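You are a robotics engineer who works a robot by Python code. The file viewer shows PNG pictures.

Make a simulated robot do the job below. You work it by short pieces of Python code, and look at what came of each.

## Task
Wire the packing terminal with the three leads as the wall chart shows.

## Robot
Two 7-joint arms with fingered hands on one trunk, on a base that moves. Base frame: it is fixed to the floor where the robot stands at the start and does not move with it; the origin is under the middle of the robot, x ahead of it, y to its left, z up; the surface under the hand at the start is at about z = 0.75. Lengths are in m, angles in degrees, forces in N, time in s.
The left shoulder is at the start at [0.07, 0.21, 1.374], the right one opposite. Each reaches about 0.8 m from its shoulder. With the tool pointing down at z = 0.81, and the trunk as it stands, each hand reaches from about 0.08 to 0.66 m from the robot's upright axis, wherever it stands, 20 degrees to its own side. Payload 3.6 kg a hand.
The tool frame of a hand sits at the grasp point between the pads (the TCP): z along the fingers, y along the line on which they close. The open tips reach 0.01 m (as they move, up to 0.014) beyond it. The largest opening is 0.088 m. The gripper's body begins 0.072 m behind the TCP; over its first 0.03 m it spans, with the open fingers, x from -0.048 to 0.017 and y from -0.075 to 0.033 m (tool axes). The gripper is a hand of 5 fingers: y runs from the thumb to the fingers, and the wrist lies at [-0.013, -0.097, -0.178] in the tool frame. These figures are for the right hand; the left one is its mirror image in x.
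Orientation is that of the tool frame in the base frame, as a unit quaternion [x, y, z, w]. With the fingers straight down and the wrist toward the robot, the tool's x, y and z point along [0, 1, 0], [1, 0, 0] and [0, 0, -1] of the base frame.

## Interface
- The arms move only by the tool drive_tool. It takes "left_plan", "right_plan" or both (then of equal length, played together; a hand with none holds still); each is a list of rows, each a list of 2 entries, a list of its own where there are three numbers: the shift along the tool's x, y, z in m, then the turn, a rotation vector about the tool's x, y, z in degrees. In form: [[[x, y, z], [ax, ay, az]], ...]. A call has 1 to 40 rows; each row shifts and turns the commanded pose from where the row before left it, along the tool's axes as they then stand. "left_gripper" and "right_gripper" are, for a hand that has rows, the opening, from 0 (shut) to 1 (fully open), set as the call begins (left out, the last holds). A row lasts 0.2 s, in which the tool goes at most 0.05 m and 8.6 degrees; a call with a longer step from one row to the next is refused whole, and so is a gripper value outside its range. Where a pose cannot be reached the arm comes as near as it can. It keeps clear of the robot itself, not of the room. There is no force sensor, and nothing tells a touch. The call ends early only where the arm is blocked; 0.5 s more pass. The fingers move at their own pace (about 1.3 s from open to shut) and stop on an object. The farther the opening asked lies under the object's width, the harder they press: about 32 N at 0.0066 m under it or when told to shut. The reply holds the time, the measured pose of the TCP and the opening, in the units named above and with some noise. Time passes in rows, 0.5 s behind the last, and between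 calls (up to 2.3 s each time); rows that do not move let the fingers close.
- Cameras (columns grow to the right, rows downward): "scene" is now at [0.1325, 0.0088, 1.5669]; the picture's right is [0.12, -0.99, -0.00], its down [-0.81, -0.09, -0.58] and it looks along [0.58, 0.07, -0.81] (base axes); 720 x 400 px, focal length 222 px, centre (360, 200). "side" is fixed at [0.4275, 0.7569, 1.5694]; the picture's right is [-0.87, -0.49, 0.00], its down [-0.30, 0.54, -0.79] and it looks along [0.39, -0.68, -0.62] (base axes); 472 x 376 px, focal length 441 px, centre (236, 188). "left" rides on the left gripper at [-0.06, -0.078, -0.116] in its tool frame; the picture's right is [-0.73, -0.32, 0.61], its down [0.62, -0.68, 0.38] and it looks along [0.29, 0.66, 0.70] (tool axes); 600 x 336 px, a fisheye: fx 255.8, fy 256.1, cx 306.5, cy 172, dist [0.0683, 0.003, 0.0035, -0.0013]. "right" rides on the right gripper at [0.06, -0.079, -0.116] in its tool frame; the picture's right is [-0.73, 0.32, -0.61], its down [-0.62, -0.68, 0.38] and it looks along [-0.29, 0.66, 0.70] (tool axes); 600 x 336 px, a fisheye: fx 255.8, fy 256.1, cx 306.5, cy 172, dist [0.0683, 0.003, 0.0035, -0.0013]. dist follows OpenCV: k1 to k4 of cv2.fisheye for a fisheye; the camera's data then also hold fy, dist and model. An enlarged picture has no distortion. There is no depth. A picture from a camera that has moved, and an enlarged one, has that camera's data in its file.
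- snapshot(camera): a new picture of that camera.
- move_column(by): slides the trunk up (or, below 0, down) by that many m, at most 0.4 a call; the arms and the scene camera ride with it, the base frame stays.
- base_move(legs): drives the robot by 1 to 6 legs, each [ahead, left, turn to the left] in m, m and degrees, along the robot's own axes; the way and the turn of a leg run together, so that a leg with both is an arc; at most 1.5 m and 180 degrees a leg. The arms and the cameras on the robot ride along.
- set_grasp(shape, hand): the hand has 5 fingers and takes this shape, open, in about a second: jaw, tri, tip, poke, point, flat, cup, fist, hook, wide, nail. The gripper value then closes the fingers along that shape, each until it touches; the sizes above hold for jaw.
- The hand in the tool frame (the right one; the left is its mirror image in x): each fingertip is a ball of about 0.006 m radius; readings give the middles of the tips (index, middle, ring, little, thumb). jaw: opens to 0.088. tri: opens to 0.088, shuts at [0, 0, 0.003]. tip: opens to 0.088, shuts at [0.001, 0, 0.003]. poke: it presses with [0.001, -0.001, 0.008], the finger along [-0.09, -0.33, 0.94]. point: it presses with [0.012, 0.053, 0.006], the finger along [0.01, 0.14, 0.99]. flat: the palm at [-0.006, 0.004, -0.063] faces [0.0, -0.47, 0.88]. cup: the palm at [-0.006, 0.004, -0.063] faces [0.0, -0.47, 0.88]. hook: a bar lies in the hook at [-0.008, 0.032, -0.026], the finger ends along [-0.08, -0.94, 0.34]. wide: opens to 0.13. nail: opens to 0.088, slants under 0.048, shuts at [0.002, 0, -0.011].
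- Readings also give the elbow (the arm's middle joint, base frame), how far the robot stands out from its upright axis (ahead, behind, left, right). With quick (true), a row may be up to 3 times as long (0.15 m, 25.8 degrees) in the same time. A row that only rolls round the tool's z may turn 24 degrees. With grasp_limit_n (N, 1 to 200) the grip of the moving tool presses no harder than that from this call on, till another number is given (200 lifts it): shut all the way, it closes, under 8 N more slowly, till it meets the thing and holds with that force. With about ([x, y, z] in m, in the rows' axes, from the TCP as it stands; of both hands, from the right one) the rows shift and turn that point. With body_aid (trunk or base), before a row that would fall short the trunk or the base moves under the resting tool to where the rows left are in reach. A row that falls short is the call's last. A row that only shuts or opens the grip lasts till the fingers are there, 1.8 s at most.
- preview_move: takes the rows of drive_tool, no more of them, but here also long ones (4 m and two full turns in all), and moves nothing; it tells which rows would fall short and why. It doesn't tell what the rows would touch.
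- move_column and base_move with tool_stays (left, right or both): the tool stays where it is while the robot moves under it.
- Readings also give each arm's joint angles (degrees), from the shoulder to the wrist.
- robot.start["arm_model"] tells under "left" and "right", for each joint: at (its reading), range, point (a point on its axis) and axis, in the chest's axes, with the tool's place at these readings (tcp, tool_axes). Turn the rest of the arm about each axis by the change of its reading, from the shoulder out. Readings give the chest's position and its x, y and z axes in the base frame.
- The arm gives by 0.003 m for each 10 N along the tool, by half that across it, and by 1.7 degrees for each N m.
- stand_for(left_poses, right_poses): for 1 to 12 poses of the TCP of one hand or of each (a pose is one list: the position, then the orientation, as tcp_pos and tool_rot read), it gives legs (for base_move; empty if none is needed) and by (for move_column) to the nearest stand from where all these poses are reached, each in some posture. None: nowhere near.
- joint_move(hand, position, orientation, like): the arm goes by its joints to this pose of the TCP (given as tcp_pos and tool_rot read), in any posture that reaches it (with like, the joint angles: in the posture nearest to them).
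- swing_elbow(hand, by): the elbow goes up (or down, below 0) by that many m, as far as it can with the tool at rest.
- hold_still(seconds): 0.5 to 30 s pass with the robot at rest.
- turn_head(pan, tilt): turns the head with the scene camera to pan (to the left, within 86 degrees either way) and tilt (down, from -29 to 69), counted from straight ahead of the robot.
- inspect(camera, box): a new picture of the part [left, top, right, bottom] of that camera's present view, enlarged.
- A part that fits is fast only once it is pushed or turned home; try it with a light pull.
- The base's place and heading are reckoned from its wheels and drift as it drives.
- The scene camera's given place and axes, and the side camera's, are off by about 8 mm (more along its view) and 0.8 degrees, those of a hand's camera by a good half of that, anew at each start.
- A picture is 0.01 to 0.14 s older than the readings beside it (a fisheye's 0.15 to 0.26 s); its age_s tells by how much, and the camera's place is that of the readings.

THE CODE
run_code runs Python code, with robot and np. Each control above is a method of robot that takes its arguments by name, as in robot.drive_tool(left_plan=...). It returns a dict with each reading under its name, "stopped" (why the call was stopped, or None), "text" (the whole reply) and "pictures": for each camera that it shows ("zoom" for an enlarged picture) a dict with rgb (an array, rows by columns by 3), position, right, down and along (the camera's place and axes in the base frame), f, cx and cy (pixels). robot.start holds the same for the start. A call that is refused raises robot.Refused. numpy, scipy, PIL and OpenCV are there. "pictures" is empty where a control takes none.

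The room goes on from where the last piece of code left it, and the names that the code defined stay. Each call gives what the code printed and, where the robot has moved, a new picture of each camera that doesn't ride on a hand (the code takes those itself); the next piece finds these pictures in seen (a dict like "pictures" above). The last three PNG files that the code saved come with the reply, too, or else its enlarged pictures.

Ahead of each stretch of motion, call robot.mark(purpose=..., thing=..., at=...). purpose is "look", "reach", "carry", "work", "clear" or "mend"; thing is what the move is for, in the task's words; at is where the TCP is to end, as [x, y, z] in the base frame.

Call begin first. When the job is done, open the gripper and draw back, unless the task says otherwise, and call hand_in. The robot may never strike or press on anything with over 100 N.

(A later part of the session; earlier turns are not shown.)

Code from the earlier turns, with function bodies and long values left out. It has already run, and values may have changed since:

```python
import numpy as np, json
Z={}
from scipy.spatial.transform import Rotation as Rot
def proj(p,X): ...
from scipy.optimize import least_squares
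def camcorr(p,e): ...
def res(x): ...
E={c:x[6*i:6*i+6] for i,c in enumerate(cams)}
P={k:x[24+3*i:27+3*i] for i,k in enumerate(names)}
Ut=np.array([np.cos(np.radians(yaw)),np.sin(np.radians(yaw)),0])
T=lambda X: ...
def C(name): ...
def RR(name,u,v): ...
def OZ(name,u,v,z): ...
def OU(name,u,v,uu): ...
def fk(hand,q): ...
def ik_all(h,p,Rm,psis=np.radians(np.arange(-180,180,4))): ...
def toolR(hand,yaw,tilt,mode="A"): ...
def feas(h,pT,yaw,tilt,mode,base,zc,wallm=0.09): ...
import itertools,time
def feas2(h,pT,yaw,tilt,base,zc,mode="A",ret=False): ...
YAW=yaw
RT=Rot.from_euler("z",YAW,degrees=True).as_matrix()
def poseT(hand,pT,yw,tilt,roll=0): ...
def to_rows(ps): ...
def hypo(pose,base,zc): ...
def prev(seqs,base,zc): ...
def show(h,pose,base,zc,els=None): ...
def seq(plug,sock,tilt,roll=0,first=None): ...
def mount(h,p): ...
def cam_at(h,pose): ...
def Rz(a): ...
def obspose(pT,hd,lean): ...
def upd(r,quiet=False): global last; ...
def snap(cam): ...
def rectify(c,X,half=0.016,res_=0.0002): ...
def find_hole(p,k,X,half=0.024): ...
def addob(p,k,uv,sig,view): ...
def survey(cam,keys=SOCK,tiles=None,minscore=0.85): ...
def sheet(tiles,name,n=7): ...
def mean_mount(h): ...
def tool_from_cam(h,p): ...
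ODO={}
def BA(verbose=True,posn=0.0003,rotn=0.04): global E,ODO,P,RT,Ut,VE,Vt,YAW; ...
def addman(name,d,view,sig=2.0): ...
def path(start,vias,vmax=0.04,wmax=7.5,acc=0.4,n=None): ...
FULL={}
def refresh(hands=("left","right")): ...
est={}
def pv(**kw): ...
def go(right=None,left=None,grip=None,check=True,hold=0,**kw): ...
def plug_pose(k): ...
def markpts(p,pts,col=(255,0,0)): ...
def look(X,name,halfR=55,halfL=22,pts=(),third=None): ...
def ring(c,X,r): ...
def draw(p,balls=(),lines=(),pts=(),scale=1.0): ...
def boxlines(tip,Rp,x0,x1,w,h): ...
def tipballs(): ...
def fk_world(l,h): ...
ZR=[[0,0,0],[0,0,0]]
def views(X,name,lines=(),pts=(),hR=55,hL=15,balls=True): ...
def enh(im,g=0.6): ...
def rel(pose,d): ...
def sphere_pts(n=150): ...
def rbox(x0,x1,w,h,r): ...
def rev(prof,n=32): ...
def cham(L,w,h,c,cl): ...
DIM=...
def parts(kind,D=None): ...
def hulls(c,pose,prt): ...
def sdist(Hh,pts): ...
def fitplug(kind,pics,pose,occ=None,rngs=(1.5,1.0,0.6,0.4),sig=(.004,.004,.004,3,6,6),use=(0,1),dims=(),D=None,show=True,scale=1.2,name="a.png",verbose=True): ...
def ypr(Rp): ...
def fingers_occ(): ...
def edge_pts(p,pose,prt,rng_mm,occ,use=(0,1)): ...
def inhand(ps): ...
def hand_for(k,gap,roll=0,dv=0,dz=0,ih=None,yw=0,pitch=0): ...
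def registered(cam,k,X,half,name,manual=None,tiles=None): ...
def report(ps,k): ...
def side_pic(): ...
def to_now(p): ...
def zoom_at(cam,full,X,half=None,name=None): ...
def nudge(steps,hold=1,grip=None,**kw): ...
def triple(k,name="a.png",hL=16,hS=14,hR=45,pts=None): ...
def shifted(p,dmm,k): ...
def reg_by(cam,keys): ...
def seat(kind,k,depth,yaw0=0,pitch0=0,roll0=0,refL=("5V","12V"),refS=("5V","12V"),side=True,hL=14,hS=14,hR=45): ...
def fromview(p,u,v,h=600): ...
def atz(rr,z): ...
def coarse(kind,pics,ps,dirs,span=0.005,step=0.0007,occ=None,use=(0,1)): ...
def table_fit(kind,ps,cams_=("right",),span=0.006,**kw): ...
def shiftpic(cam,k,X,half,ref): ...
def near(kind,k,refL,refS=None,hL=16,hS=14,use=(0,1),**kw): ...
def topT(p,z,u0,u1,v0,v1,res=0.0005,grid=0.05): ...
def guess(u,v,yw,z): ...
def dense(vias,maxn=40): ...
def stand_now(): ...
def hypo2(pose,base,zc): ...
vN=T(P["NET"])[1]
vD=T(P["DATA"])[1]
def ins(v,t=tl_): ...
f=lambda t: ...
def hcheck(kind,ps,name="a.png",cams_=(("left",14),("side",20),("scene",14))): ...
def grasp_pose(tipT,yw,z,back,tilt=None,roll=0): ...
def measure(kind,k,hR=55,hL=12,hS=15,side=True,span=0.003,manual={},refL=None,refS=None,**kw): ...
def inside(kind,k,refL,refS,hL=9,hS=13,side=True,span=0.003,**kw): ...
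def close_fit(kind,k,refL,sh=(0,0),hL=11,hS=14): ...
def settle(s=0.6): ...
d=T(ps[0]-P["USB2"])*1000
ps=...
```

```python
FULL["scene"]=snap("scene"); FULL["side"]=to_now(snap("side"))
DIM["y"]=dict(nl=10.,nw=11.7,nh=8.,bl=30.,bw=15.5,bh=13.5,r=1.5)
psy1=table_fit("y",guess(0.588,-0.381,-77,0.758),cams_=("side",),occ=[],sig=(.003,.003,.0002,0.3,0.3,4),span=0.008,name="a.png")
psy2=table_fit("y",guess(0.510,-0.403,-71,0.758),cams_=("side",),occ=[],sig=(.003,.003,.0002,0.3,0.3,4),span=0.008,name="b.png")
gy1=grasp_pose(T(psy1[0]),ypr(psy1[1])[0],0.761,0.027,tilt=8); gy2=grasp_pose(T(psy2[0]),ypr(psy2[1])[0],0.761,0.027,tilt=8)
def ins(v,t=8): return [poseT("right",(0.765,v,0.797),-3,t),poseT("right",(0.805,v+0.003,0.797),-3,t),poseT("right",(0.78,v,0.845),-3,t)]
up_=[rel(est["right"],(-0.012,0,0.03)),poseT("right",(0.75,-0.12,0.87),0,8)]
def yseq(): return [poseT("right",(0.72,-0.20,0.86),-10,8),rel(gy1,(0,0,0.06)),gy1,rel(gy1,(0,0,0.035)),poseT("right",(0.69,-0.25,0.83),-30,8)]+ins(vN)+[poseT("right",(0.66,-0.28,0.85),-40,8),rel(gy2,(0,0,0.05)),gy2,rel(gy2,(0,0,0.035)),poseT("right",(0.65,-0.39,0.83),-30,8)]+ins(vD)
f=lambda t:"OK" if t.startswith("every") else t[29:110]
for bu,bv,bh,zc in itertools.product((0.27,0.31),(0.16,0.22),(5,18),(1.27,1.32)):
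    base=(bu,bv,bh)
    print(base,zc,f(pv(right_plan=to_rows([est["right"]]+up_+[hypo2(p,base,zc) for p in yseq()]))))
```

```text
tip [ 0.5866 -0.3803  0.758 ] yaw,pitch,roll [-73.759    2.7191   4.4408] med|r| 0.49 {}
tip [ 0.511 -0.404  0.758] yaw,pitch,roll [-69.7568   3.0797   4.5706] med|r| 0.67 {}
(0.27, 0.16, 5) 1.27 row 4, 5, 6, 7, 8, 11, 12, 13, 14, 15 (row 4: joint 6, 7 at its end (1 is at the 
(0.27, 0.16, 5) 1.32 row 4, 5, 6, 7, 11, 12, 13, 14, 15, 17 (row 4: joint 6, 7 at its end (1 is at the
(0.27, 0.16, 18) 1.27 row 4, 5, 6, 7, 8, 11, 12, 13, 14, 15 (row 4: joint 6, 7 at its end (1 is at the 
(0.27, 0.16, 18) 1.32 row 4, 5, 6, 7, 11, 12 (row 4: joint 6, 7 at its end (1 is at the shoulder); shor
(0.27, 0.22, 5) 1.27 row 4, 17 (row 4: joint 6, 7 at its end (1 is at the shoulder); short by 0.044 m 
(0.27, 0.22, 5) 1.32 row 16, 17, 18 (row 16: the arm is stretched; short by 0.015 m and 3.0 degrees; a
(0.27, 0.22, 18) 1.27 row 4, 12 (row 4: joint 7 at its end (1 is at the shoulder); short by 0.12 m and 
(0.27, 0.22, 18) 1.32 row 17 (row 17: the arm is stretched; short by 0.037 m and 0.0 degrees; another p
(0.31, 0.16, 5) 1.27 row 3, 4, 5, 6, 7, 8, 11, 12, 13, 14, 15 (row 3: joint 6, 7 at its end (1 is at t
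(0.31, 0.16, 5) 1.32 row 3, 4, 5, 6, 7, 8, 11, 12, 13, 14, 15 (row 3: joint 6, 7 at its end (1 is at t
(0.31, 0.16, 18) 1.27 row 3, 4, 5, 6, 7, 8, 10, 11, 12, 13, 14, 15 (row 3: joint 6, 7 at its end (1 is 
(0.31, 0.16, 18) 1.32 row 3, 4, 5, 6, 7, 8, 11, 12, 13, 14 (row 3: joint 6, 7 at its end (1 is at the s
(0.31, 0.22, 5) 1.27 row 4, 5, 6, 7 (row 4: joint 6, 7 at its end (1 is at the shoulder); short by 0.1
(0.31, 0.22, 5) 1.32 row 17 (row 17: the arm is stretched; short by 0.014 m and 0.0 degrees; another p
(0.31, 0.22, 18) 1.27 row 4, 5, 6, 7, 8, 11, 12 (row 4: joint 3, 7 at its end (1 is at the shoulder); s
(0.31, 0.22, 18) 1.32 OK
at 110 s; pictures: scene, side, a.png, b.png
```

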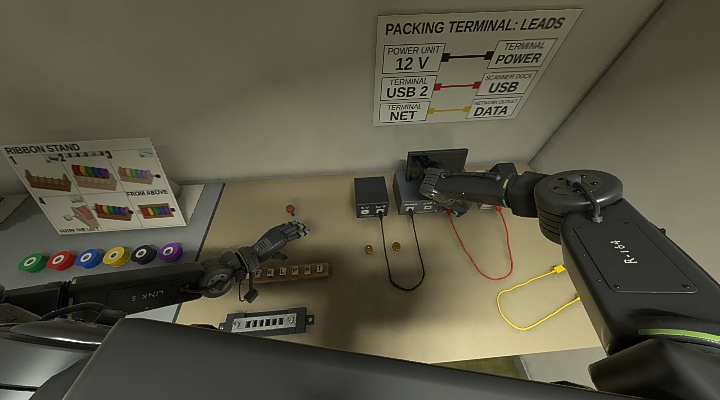

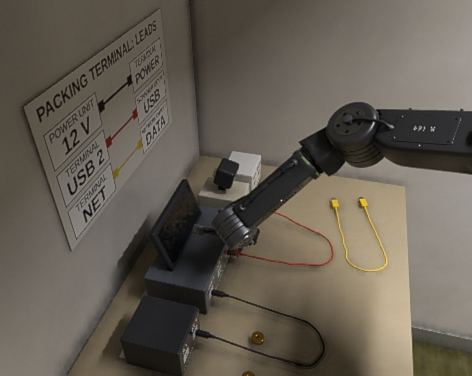

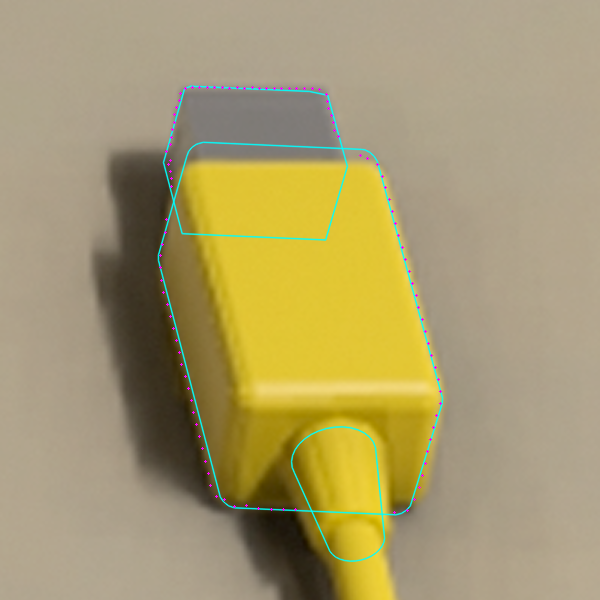

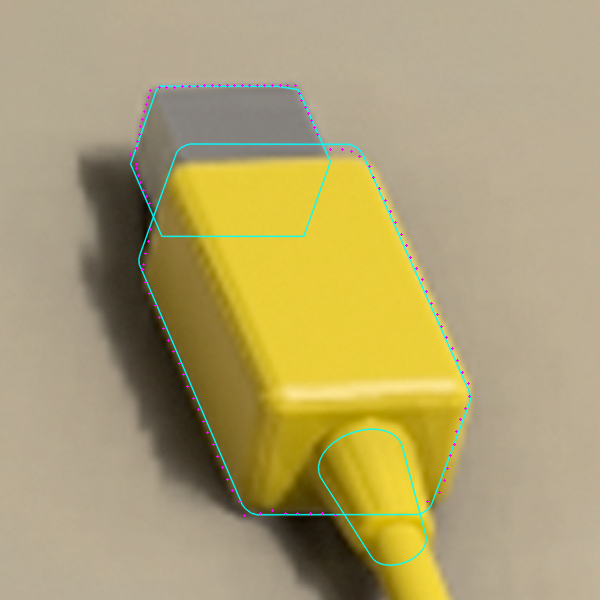

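```python
def yseq(dz=0): return [poseT("right",(0.72,-0.22,0.85),-10,8),rel(gy1,(0,0,0.05)),gy1,rel(gy1,(0,0,0.03)),poseT("right",(0.69,-0.26,0.82),-30,8)]+ins(vN)+[poseT("right",(0.66,-0.30,0.84),-35,8),rel(gy2,(0,0,0.05)),gy2,rel(gy2,(0,0,0.03)),poseT("right",(0.65,-0.39,0.82),-30,8)]+ins(vD)
for bu,bv,bh,zc in itertools.product((0.30,0.32),(0.21,0.24),(12,22),(1.31,1.335)):
    base=(bu,bv,bh)
    print(base,zc,f(pv(right_plan=to_rows([est["right"]]+up_+[hypo2(p,base,zc) for p in yseq()]))))
```

```text
(0.3, 0.21, 12) 1.31 OK
(0.3, 0.21, 12) 1.335 row 17 (row 17: the arm is stretched; short by 0.017 m and 0.0 degrees; another p
(0.3, 0.21, 22) 1.31 OK
(0.3, 0.21, 22) 1.335 row 17 (row 17: the arm is stretched; short by 0.005 m and 0.0 degrees; another p
(0.3, 0.24, 12) 1.31 row 17 (row 17: the arm is stretched; short by 0.021 m and 0.0 degrees; another p
(0.3, 0.24, 12) 1.335 row 16, 17, 18 (row 16: the arm is stretched; short by 0.011 m and 2.0 degrees; a
(0.3, 0.24, 22) 1.31 row 4, 17 (row 4: joint 7 at its end (1 is at the shoulder); short by 0.159 m and
(0.3, 0.24, 22) 1.335 row 16, 17 (row 16: the arm is stretched; short by 0.005 m and 1.0 degrees; anoth
(0.32, 0.21, 12) 1.31 OK
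(0.32, 0.21, 12) 1.335 OK
(0.32, 0.21, 22) 1.31 row 4 (row 4: joint 7 at its end (1 is at the shoulder); short by 0.195 m and 63.
(0.32, 0.21, 22) 1.335 OK
(0.32, 0.24, 12) 1.31 OK
(0.32, 0.24, 12) 1.335 row 17 (row 17: the arm is stretched; short by 0.03 m and 0.0 degrees; another po
(0.32, 0.24, 22) 1.31 row 4 (row 4: joint 7 at its end (1 is at the shoulder); short by 0.184 m and 60.
(0.32, 0.24, 22) 1.335 row 17 (row 17: the arm is stretched; short by 0.023 m and 0.0 degrees; another p
at 110 s; pictures: scene, side
```

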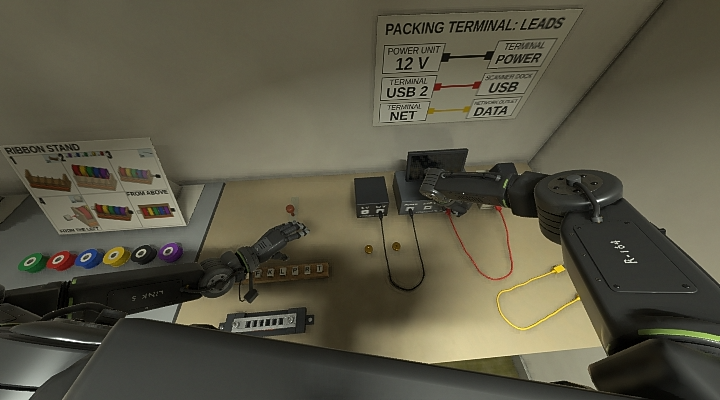

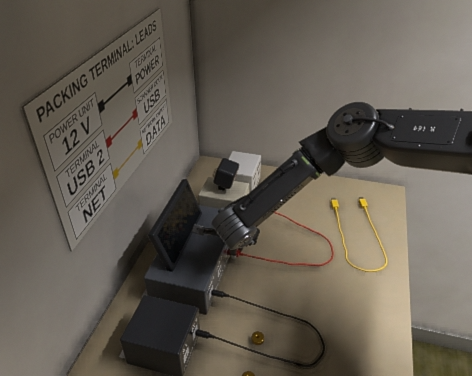

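```python
robot.mark(purpose="clear",thing="red plug in USB 2",at=(est["right"][0]+[0,0,0.087]).tolist())
r=upd(robot.drive_tool(right_plan=[ZR],right_gripper=0.35)); print(r["right_fingertips"])
r=upd(robot.move_column(by=0.087)); refresh()
robot.mark(purpose="reach",thing="yellow lead's first plug",at=gy1[0].tolist())
r=go(right=[poseT("right",(0.715,-0.24,0.86),-12,8)])
def leg_to(base):
    o,hd=stand_now(); tgt=RT@np.array([base[0],base[1],0]); d=Rz(hd).T@(tgt-np.array([o[0],o[1],0])); th=np.radians(YAW+base[2]-hd)
    M=np.array([[np.sin(th),-(1-np.cos(th))],[1-np.cos(th),np.sin(th)]])/th     # an arc: way and turn together
    a=np.linalg.solve(M,d[:2]); return [float(a[0]),float(a[1]),float(np.degrees(th))]
leg=leg_to((0.313,0.215,13)); print(leg)
if r and not r["stopped"]:
    r=upd(robot.base_move(legs=[leg],tool_stays="right")); refresh()
    o,hd=stand_now(); print(T(o),hd-YAW,r["left_joint angles"],T(np.array(r["right_elbow"])))
```

```text
t 111.9 stopped None | R [ 0.7916 -0.071   0.7958] w 0.0316 [76.1, 19.5, -120.9, 64.4, 60.0, -76.6, 144.5] | L [0.6786 0.4195 0.8515] chest [0.205, 0.3314, 1.2333]
[[0.0083, 0.0218, 0.0027], [-0.0066, 0.0221, 0.003], [-0.0218, -0.0058, -0.0473], [-0.0307, -0.0062, -0.0521], [0.0003, -0.0225, 0.0031]]
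t 113.7 stopped None | R [ 0.7933 -0.0724  0.882 ] w 0.0313 [76.7, 19.4, -121.8, 64.6, 60.8, -76.3, 144.7] | L [0.6816 0.4188 0.9368] chest [0.2045, 0.3299, 1.3202]
t 116.2 stopped None | R [ 0.7139 -0.2421  0.8623] w 0.0313 [74.5, 41.6, -122.5, 69.5, 54.7, -66.0, 145.3] | L [0.6813 0.4178 0.9371] chest [0.2056, 0.3299, 1.3198]
right rows 7 err mm (table axes) [-2.5548 -1.2713  1.2842] deg [0.104 0.081 0.175]
[0.03910879282488985, -0.055661152142953314, 25.011601138654765]
t 120.2 stopped None | R [ 0.7106 -0.244   0.862 ] w 0.0313 [71.9, 79.0, -128.3, 101.4, 42.6, -68.9, 168.6] | L [0.621  0.5193 0.9382] chest [0.2556, 0.2832, 1.3181]
[0.3121 0.2169 1.3181] 12.788398861345236 [0.2, 77.3, -57.4, 117.5, -103.4, -24.2, 152.8] [ 0.5579 -0.2449  1.2761]
at 120 s; pictures: scene, side
```

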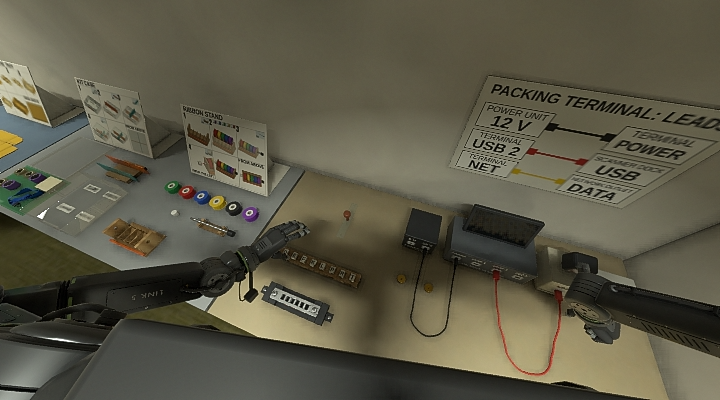

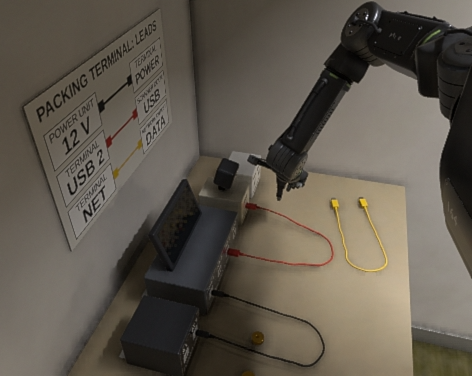

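```python
FULL["scene"]=snap("scene"); FULL["side"]=to_now(snap("side")); ob=[]
for k in ("5V","USB1","NET","PHONE","DATA"):
    p=zoom_at("scene",FULL["scene"],P[k])
    if p is None: continue
    uv,s,im,ar=find_hole(p,k,P[k]); print(k,round(float(s),2),round(ar,2))
    if s>0.85 and 0.7<ar<1.3: ob.append((k,camcorr(p,E["scene"]),uv))
ctr=P["NET"].copy()
def tf(x,X): return Rz(np.degrees(x[2]))@(X-ctr)+ctr+np.array([x[0],x[1],0])
so=least_squares(lambda x:np.concatenate([proj(c,tf(x,P[k]))[0]-uv for k,c,uv in ob]+[x/[.01,.01,.01]]),np.zeros(3),x_scale=0.01); x=so.x
print(x[:2]*1000,np.degrees(x[2]),so.fun.round(1))
for k in P: P[k]=tf(x,P[k])
# side camera: X_old = tf^-1(X_new);  X_0 = Rz(o) X_old + t
o=ODO[0]; Ro=Rz(np.degrees(o[2])); Rx=Rz(-np.degrees(x[2])); t_=Ro@(Rx@(-ctr-np.array([x[0],x[1],0]))+ctr)+np.array([o[0],o[1],0]); ODO[0]=np.array([t_[0],t_[1],o[2]-x[2]])
YAW+=np.degrees(x[2]); RT=Rz(YAW); Ut=RT[:,0].copy(); Vt=RT[:,1].copy(); print(YAW,{k:T(P[k]) for k in ("NET","DATA")})
vN=T(P["NET"])[1]; vD=T(P["DATA"])[1]; FULL["side"]=to_now(snap("side"))
mv=lambda ps:(tf(x,ps[0]),Rz(np.degrees(x[2]))@ps[1])
psy1,psy2=mv(psy1),mv(psy2)
gy1=grasp_pose(T(psy1[0]),ypr(psy1[1])[0],0.761,0.027,tilt=8); gy2=grasp_pose(T(psy2[0]),ypr(psy2[1])[0],0.761,0.027,tilt=8)
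for via in ([poseT("right",(0.67,-0.32,0.82),-35,8)],[poseT("right",(0.66,-0.35,0.82),-25,8)],[poseT("right",(0.68,-0.34,0.81),-45,8)]):
    rows=dense(via+[rel(gy1,(0,0,0.03))]+yseq()[2:]); print(len(rows),pv(right_plan=rows)[:260])
for pT,hd_,ln in (((0.68,0.30,0.88),-50,32),((0.68,0.32,0.88),-42,32),((0.68,0.36,0.88),-42,32)):
    po=obspose(pT,hd_,ln); c=cam_at("left",po); print(pT,hd_,T(c["position"]),{k:np.round(proj(c,P[k])[0]).tolist() for k in ("USB1","NET","PHONE","DATA")},pv(left_plan=to_rows(path(est["left"],[po])))[:150])
```

```text
5V 0.94 0.83
USB1 0.98 0.94
NET 0.98 0.95
PHONE 0.43 0.76
DATA 0.61 0.96
[-1.8356 -3.4578] -0.3145661917277347 [-0.2  0.1  0.1 -0.1  0.1 -0.1 -0.2 -0.3 -0.5]
12.897034946927029 {'NET': array([ 0.8098, -0.1317,  0.7919]), 'DATA': array([ 0.8098, -0.4028,  0.7917])}
24 every row is in reach
25 every row is in reach
24 every row is in reach
(0.68, 0.3, 0.88) -50 [0.5502 0.3587 0.9386] {'USB1': [389.0, 122.0], 'NET': [406.0, 89.0], 'PHONE': [424.0, 52.0], 'DATA': [427.0, 46.0]} every row is in reach
(0.68, 0.32, 0.88) -42 [0.5433 0.36   0.9386] {'USB1': [414.0, 101.0], 'NET': [433.0, 68.0], 'PHONE': [453.0, 31.0], 'DATA': [457.0, 24.0]} every row is in reach
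(0.68, 0.36, 0.88) -42 [0.5433 0.4    0.9386] {'USB1': [421.0, 89.0], 'NET': [438.0, 59.0], 'PHONE': [456.0, 26.0], 'DATA': [459.0, 20.0]} every row is in reach
at 120 s; pictures: scene, side, 884_zoom.png, 885_zoom.png, 886_zoom.png
```

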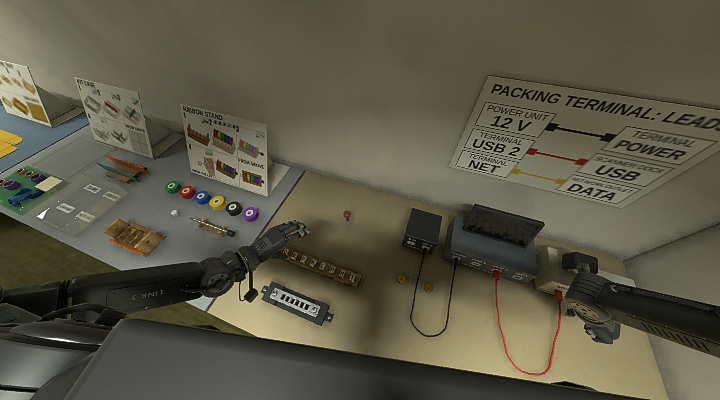

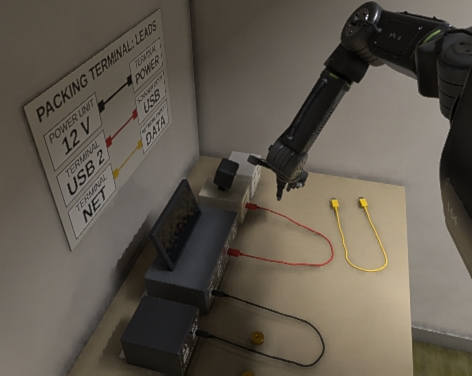

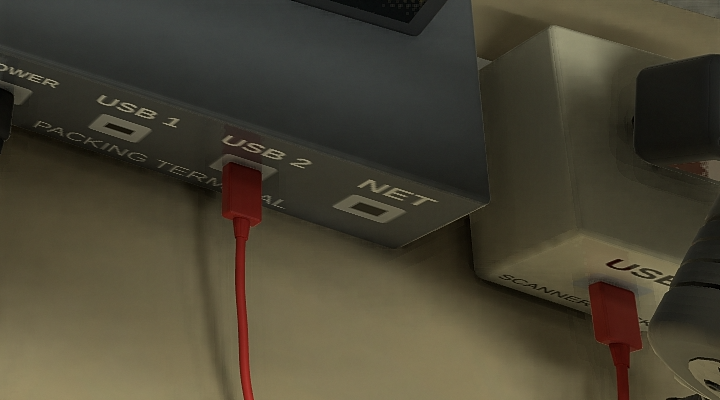

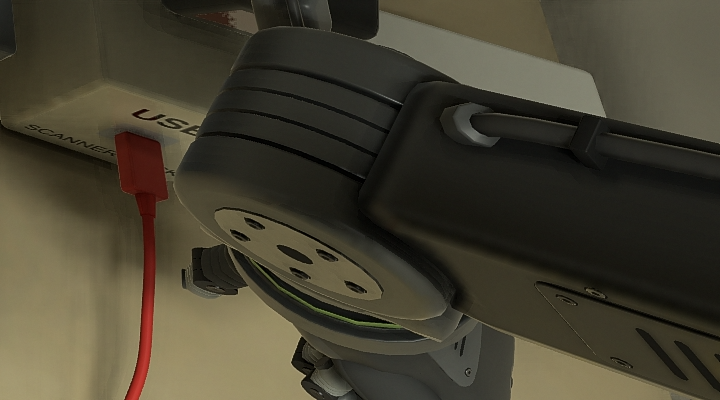

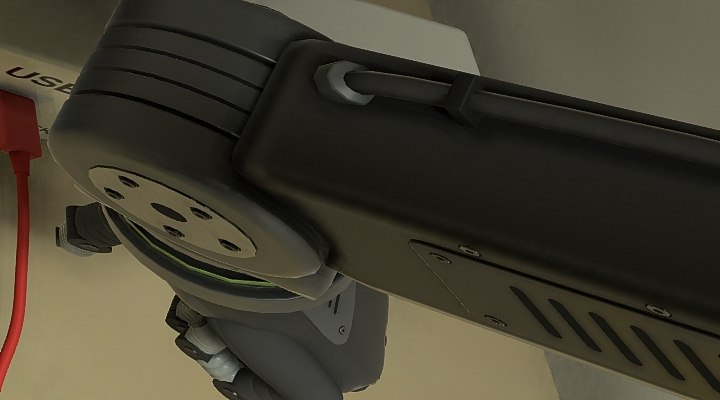

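```python
TILT=8
obsL=obspose((0.68,0.30,0.88),-50,32)
robot.mark(purpose="reach",thing="yellow lead's first plug",at=gy1[0].tolist())
r=go(right=[poseT("right",(0.665,-0.33,0.825),-35,8),rel(gy1,(0.006,0,0.045)),rel(gy1,(0,0,0.02))],left=[obsL],hold=2)
if r:
    print(r["right_fingertips"],T(np.array(r["right_elbow"])))
    ps=table_fit("y",(np.r_[psy1[0][:2],0.758],RT@Rz(-74)),sig=(.003,.003,.0002,0.3,0.3,4),rngs=(1.5,1.2,0.8,0.6,0.4),dims=("nl","nw","bl","bw")); hcheck("y",ps,name="b.png",cams_=(("left",10),("side",16)))
```

```text
t 123.7 stopped None | R [ 0.5773 -0.3529  0.7794] w 0.0313 [-15.3, 66.0, -28.5, 64.4, 63.1, -74.4, 171.2] | L [0.6769 0.3002 0.8797] chest [0.2535, 0.2829, 1.3182]
right rows 11 err mm (table axes) [-0.7111 -0.5126 -2.0448] deg [ 0.1003 -0.0134  0.0775]
left rows 11 err mm (table axes) [-2.0264  1.26   -0.2902] deg [0.3379 0.0285 0.4244]
[[0.0081, 0.0211, 0.003], [-0.0066, 0.0221, 0.003], [-0.0218, -0.0058, -0.0473], [-0.0307, -0.0062, -0.0521], [0.0003, -0.0225, 0.0031]] [ 0.4768 -0.2392  1.1759]
tip [ 0.5831 -0.3801  0.758 ] yaw,pitch,roll [-75.5886  -0.0375   0.0193] med|r| 0.21 {'nl': np.float64(9.97), 'nw': np.float64(11.68), 'bl': np.float64(29.13), 'bw': np.float64(16.12)}
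at 124 s; pictures: scene, side, a.png, b.png
```

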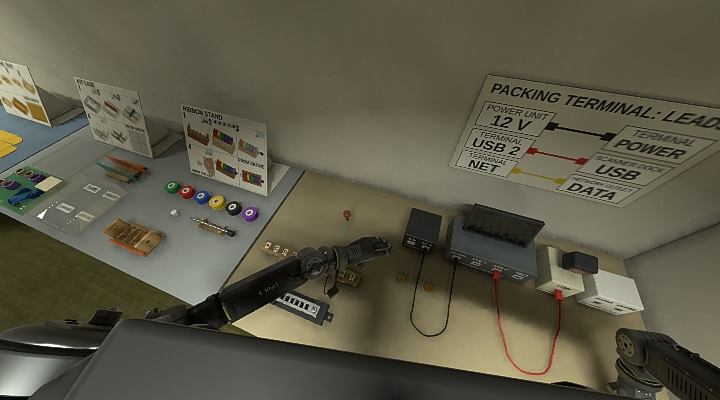

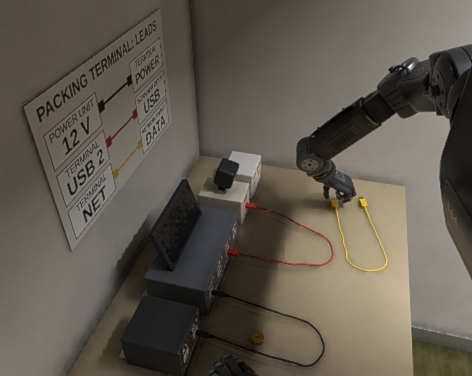

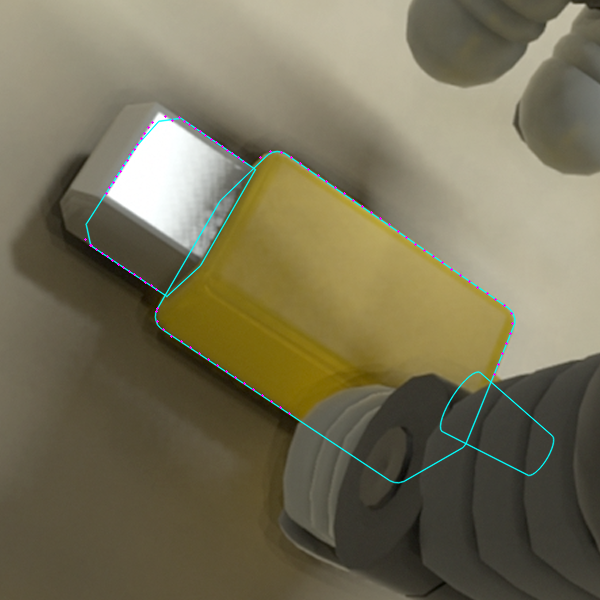

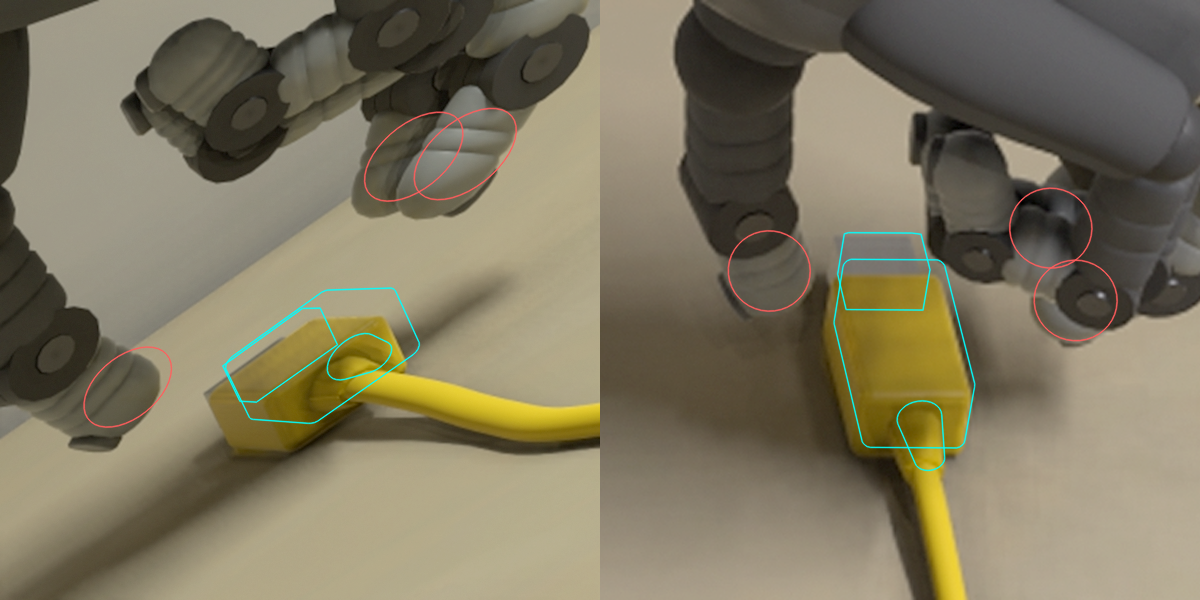

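```python
_parts=parts
def parts(kind,D=None):
    D=D or DIM[kind]; p=_parts(kind,D)
    if kind=="y": p[0]=cham(D["nl"],D["nw"],D["nh"],1.2,2.3)/1000
    return p
DIM["y"]=dict(nl=12.4,nw=11.7,nh=8.,bl=29.2,bw=16.1,bh=13.5,r=1.5)
ps=fitplug("y",[Z["right_tf"]],(ps[0]+0.0024*ps[1][:,0],ps[1]),sig=(.003,.003,.0002,0.3,0.3,4),rngs=(0.8,0.6,0.4),dims=("nl",),name="b.png")
gy1=grasp_pose(T(ps[0])+np.array([0.0006,0,0]),ypr(ps[1])[0],0.7598,0.0295,tilt=8,roll=-1)
c_=[rel(gy1,(0,0,0.03)),poseT("right",(0.69,-0.26,0.82),-30,8)]+ins(vN)[:2]
t_=pv(right_plan=to_rows(path(est["right"],[gy1]+c_))); print(t_)
if t_.startswith("every"):
    robot.mark(purpose="reach",thing="yellow lead's first plug",at=gy1[0].tolist())
    r=go(right=[gy1],vmax=0.009)
    e=T(est["right"][0]-gy1[0])*1000
    if np.hypot(e[0],e[1])<2.5 and e[2]<2.5:
        r=nudge([(0,0,0.3),(0,0,0.3)],hold=4,grip=0.0,grasp_limit_n=10)
        ps=table_fit("y",ps,sig=(.003,.003,.0005,2,1.5,4),rngs=(1.2,0.8,0.6,0.4)); IH=inhand(ps); print(IH[0]*1000,IH[1][:,0],T(est["right"][0]))
        hcheck("y",ps,name="c.png",cams_=(("left",8),("side",13)))
```

```text
tip [ 0.5839 -0.3831  0.758 ] yaw,pitch,roll [-75.5919  -0.0693   0.0437] med|r| 0.18 {'nl': np.float64(13.06)}
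every row is in reach
t 125.3 stopped None | R [ 0.5774 -0.3552  0.7614] w 0.0313 [-9.4, 61.0, -30.1, 56.3, 60.3, -76.0, 168.7] | L [0.677  0.3001 0.8796] chest [0.2535, 0.2829, 1.3182]
right rows 4 err mm (table axes) [ 0.1579 -0.3548  2.4404] deg [-0.2962 -0.0076 -0.046 ]
t 127.7 stopped None | R [ 0.5771 -0.3541  0.7621] w 0.0112 [-9.8, 61.3, -30.0, 56.9, 60.4, -76.0, 169.1] | L [0.677  0.3002 0.8796] chest [0.2535, 0.283, 1.3182]
asked [0.  0.  0.6] moved [-1.9662  1.2164  1.0199] [[0.0078, 0.011, 0.0036], [-0.0068, 0.0125, 0.0031]] [0.0, -0.013, 0.002]
tip [ 0.5829 -0.3816  0.758 ] yaw,pitch,roll [-75.4563  -2.4029  -1.3486] med|r| 0.32 {}
[27.83   -0.5655  9.3437] [ 0.9829 -0.0039  0.1841] [ 0.5753 -0.3537  0.7633]
at 128 s; pictures: scene, side, b.png, a.png, c.png
```

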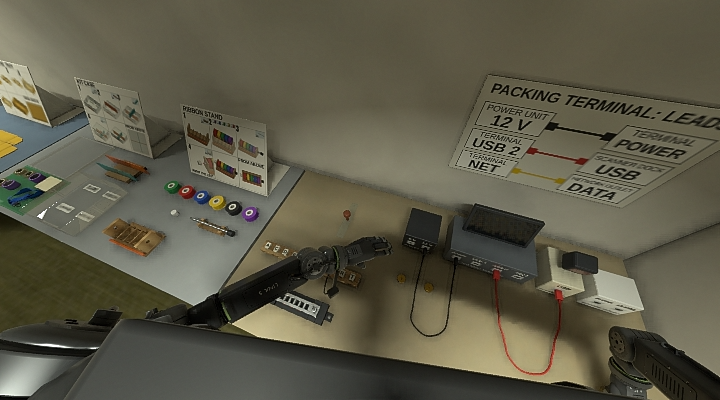

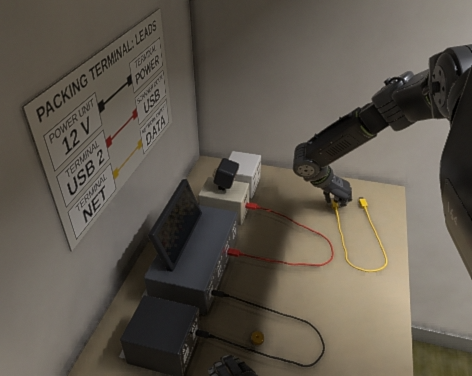

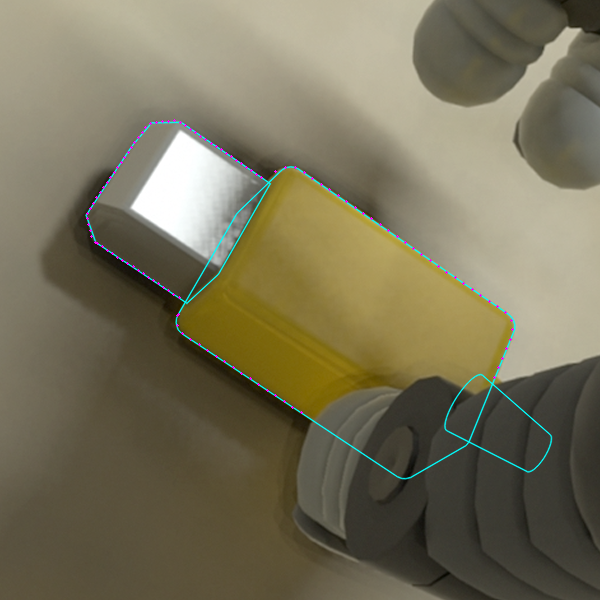

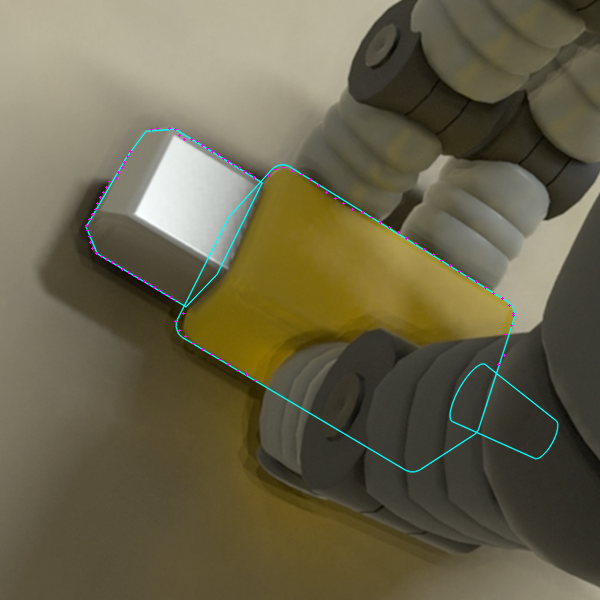

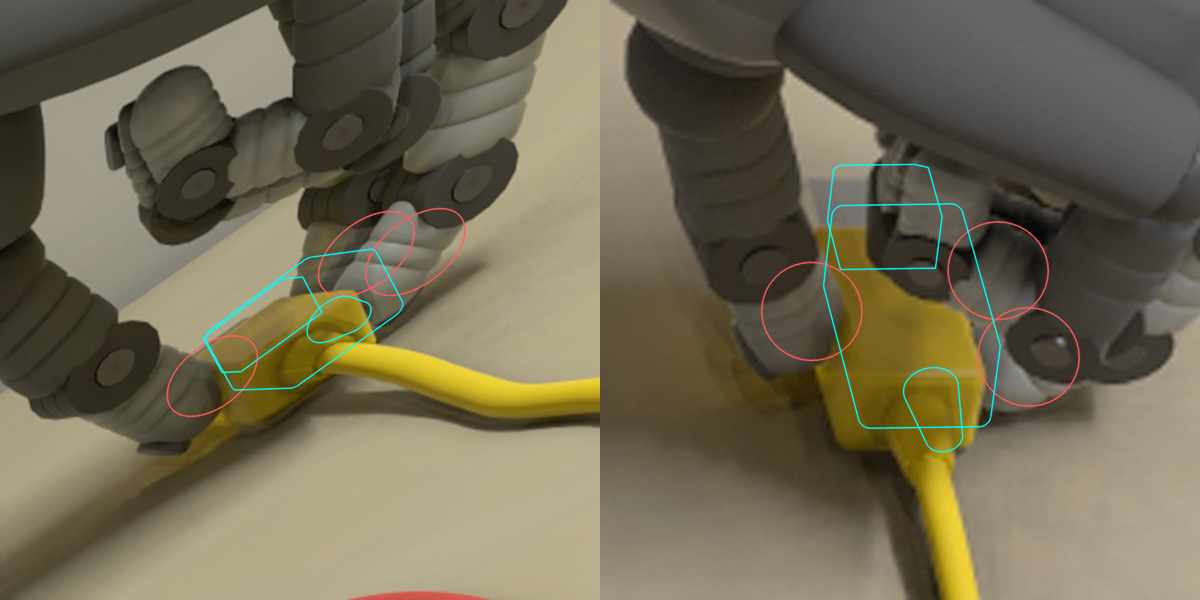

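```python
DIM["y"]["nl"]=13.0
IH=(IH[0]+IH[1]@np.array([0.0006-0.001,0.0005,-0.0005]),IH[1]@Rot.from_euler("y",-1.5,degrees=True).as_matrix())
end=hand_for("NET",0.009,0); eT=T(end[0]); print(eT)
c_=[rel(est["right"],(0,0.002,0.028)),poseT("right",(0.66,-0.27,0.83),-38,8),poseT("right",(0.735,-0.155,0.815),-6,8),rel(end,(-0.012,0,0.002)),end]
t_=pv(right_plan=to_rows(path(est["right"],c_+[hand_for("NET",-0.023,0,dv=0.003)]))); print(t_)
if t_.startswith("every"):
    robot.mark(purpose="carry",thing="yellow lead's first plug to the terminal's NET socket",at=end[0].tolist())
    r=go(right=c_,vmax=0.035); settle(0.5)
    print(r["right_fingertips"]); ps,pics,qa=measure("y","NET",hL=14,hS=17,span=0.005)
```

```text
[ 0.7722 -0.1326  0.7972]
every row is in reach
t 131.2 stopped None | R [ 0.7736 -0.1318  0.7982] w 0.0119 [31.9, 59.5, -79.5, 89.1, 28.4, -78.7, 157.7] | L [0.6768 0.3005 0.8796] chest [0.2548, 0.2829, 1.3182]
right rows 14 err mm (table axes) [1.6827 0.6382 1.1843] deg [ 0.3343 -0.1407  0.1192]
t 131.7 stopped None | R [ 0.7734 -0.1319  0.7982] w 0.0119 [31.8, 59.5, -79.5, 89.1, 28.4, -78.7, 157.7] | L [0.6769 0.3006 0.8796] chest [0.2549, 0.2829, 1.3182]
drift [-0.2467 -0.1304 -0.1107]
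[[0.0071, 0.0113, 0.0035], [-0.0068, 0.0113, 0.0027], [-0.0211, -0.0037, -0.0553], [-0.0302, -0.0051, -0.0582], [-0.0002, -0.0138, 0.0028]]
left socket score 0.94 area 0.88 shift mm [-1.3793  2.9597]
side socket not found 0.5886323
right cam alone: tip vs NET: gap 6.9 mm, left -0.77, up 1.48; yaw,pitch,roll [-0.3  0.5 -0.4]
tip [ 0.8015 -0.1295  0.794 ] yaw,pitch,roll [0.5549 0.7397 4.9751] med|r| 0.52 {}
tip vs NET: gap 8.3 mm, left 2.16, up 2.10; yaw,pitch,roll [0.6 0.7 5. ]
at 132 s; pictures: scene, side, c.png, a.png, b.png
```

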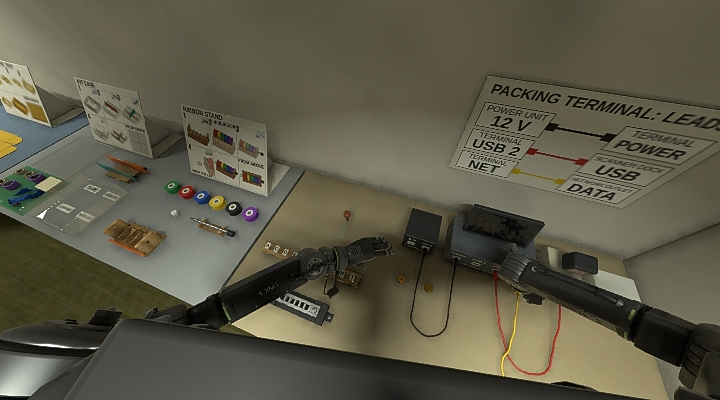

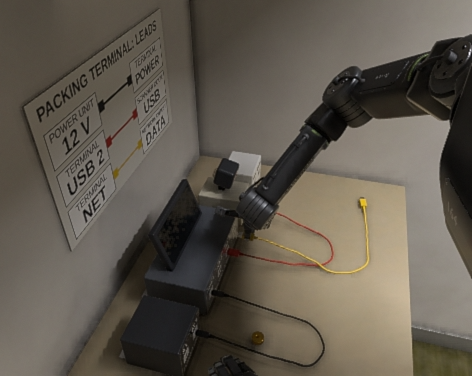

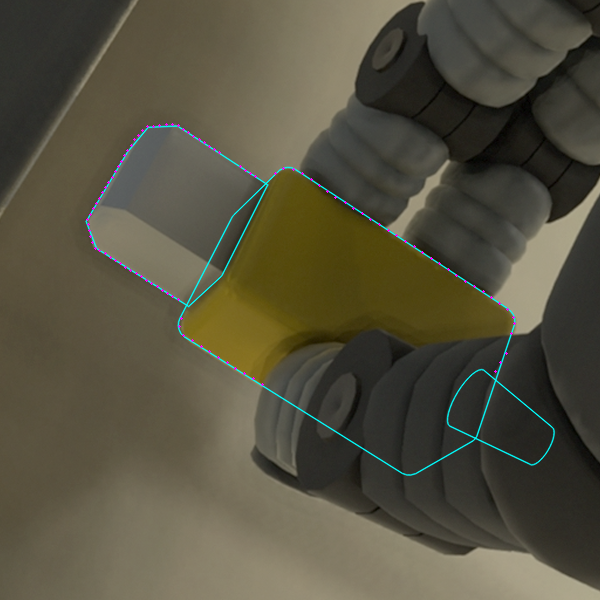

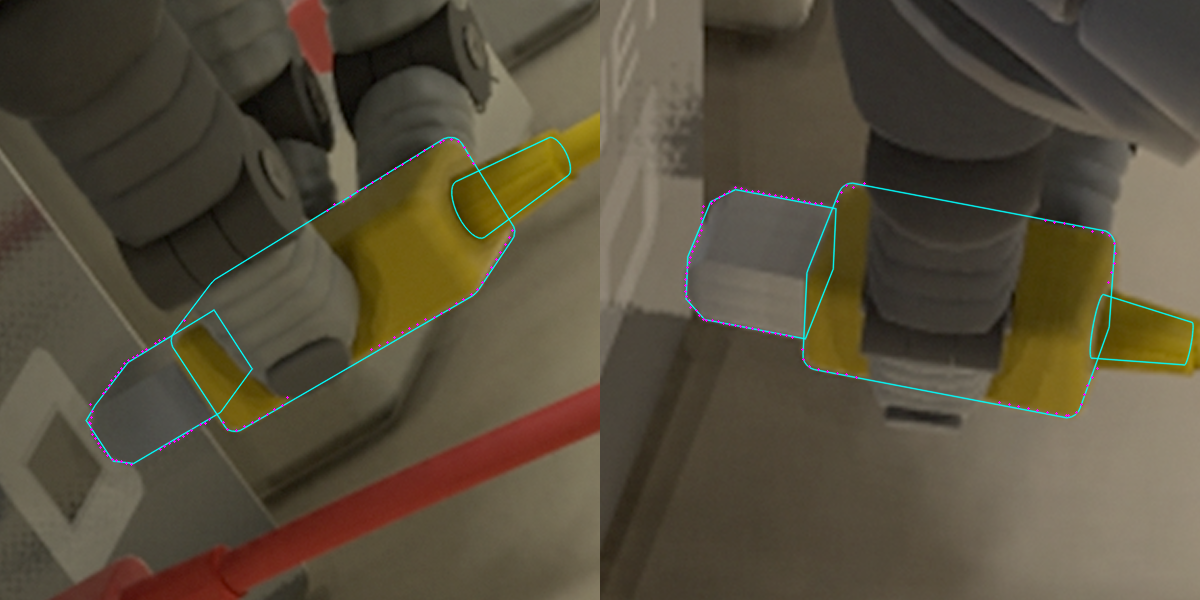

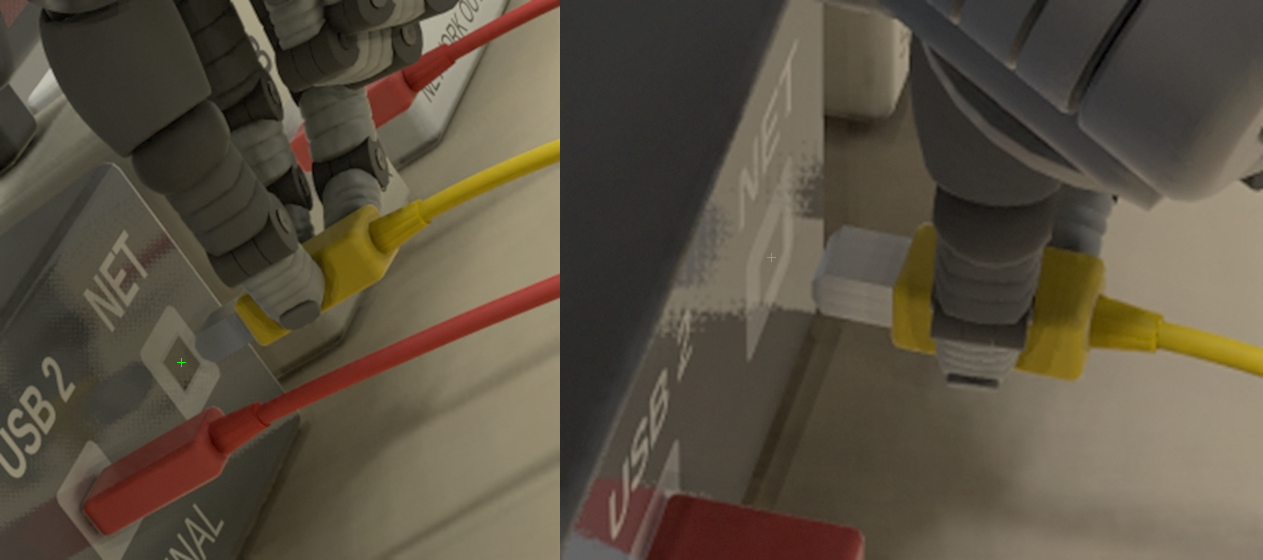

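```python
e_=ypr(ps[1]); p0=(ps[0],RT@Rot.from_euler("ZYX",[e_[0],-e_[1],0.0],degrees=True).as_matrix())
ps=fitplug("y",pics,p0,sig=(.003,.003,.003,0.05,2,2),rngs=(1,0.7,0.5,0.4),dims=("bh","nh","bw"),name="c.png"); report(ps,"NET")
```

```text
tip [ 0.8014 -0.1295  0.794 ] yaw,pitch,roll [0.6261 0.8181 0.0037] med|r| 0.46 {'bh': np.float64(12.24), 'nh': np.float64(7.72), 'bw': np.float64(16.39)}
tip vs NET: gap 8.3 mm, left 2.19, up 2.10; yaw,pitch,roll [0.6 0.8 0. ]
at 132 s; pictures: c.png
```

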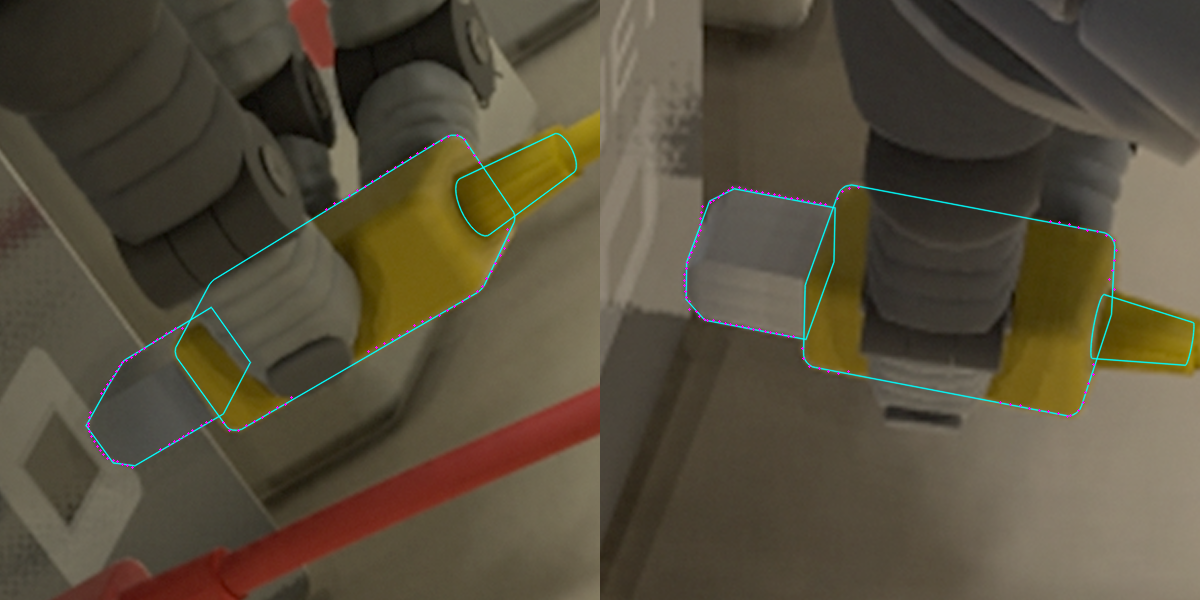

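```python
DIM["y"].update(bh=12.9,nh=7.9,bw=16.2)
e_=ypr(ps[1]); ps=(ps[0],RT@Rot.from_euler("ZYX",[e_[0],-e_[1],2.0],degrees=True).as_matrix()); IH=inhand(ps)
end=hand_for("NET",0.003,0.5)
r=go(right=[end],vmax=0.005); settle(0.5)
ps=close_fit("y","NET",["USB1"],hL=13,hS=15)
```

```text
t 132.6 stopped None | R [ 0.7812 -0.133   0.7966] w 0.0124 [32.6, 57.9, -79.4, 86.6, 28.8, -79.9, 156.5] | L [0.6768 0.3005 0.8796] chest [0.2549, 0.2829, 1.3182]
right rows 3 err mm (table axes) [0.1282 0.1581 0.4945] deg [ 0.0054 -0.0033  0.1315]
t 133.1 stopped None | R [ 0.7813 -0.1328  0.7966] w 0.0124 [32.6, 57.9, -79.4, 86.6, 28.8, -79.9, 156.5] | L [0.6768 0.3005 0.8796] chest [0.2549, 0.2829, 1.3182]
drift [ 0.1135  0.248  -0.0484]
tip [ 0.8069 -0.1299  0.7923] yaw,pitch,roll [2.3884 0.7374 1.2077] med|r| 0.51 {}
tip vs NET: gap 2.9 mm, left 1.72, up 0.44; yaw,pitch,roll [2.4 0.7 1.2]
by the arm: tip vs NET: gap 2.8 mm, left 0.48, up 0.46; yaw,pitch,roll [0.1 0.  0.5]
at 133 s; pictures: scene, side, a.png, b.png
```

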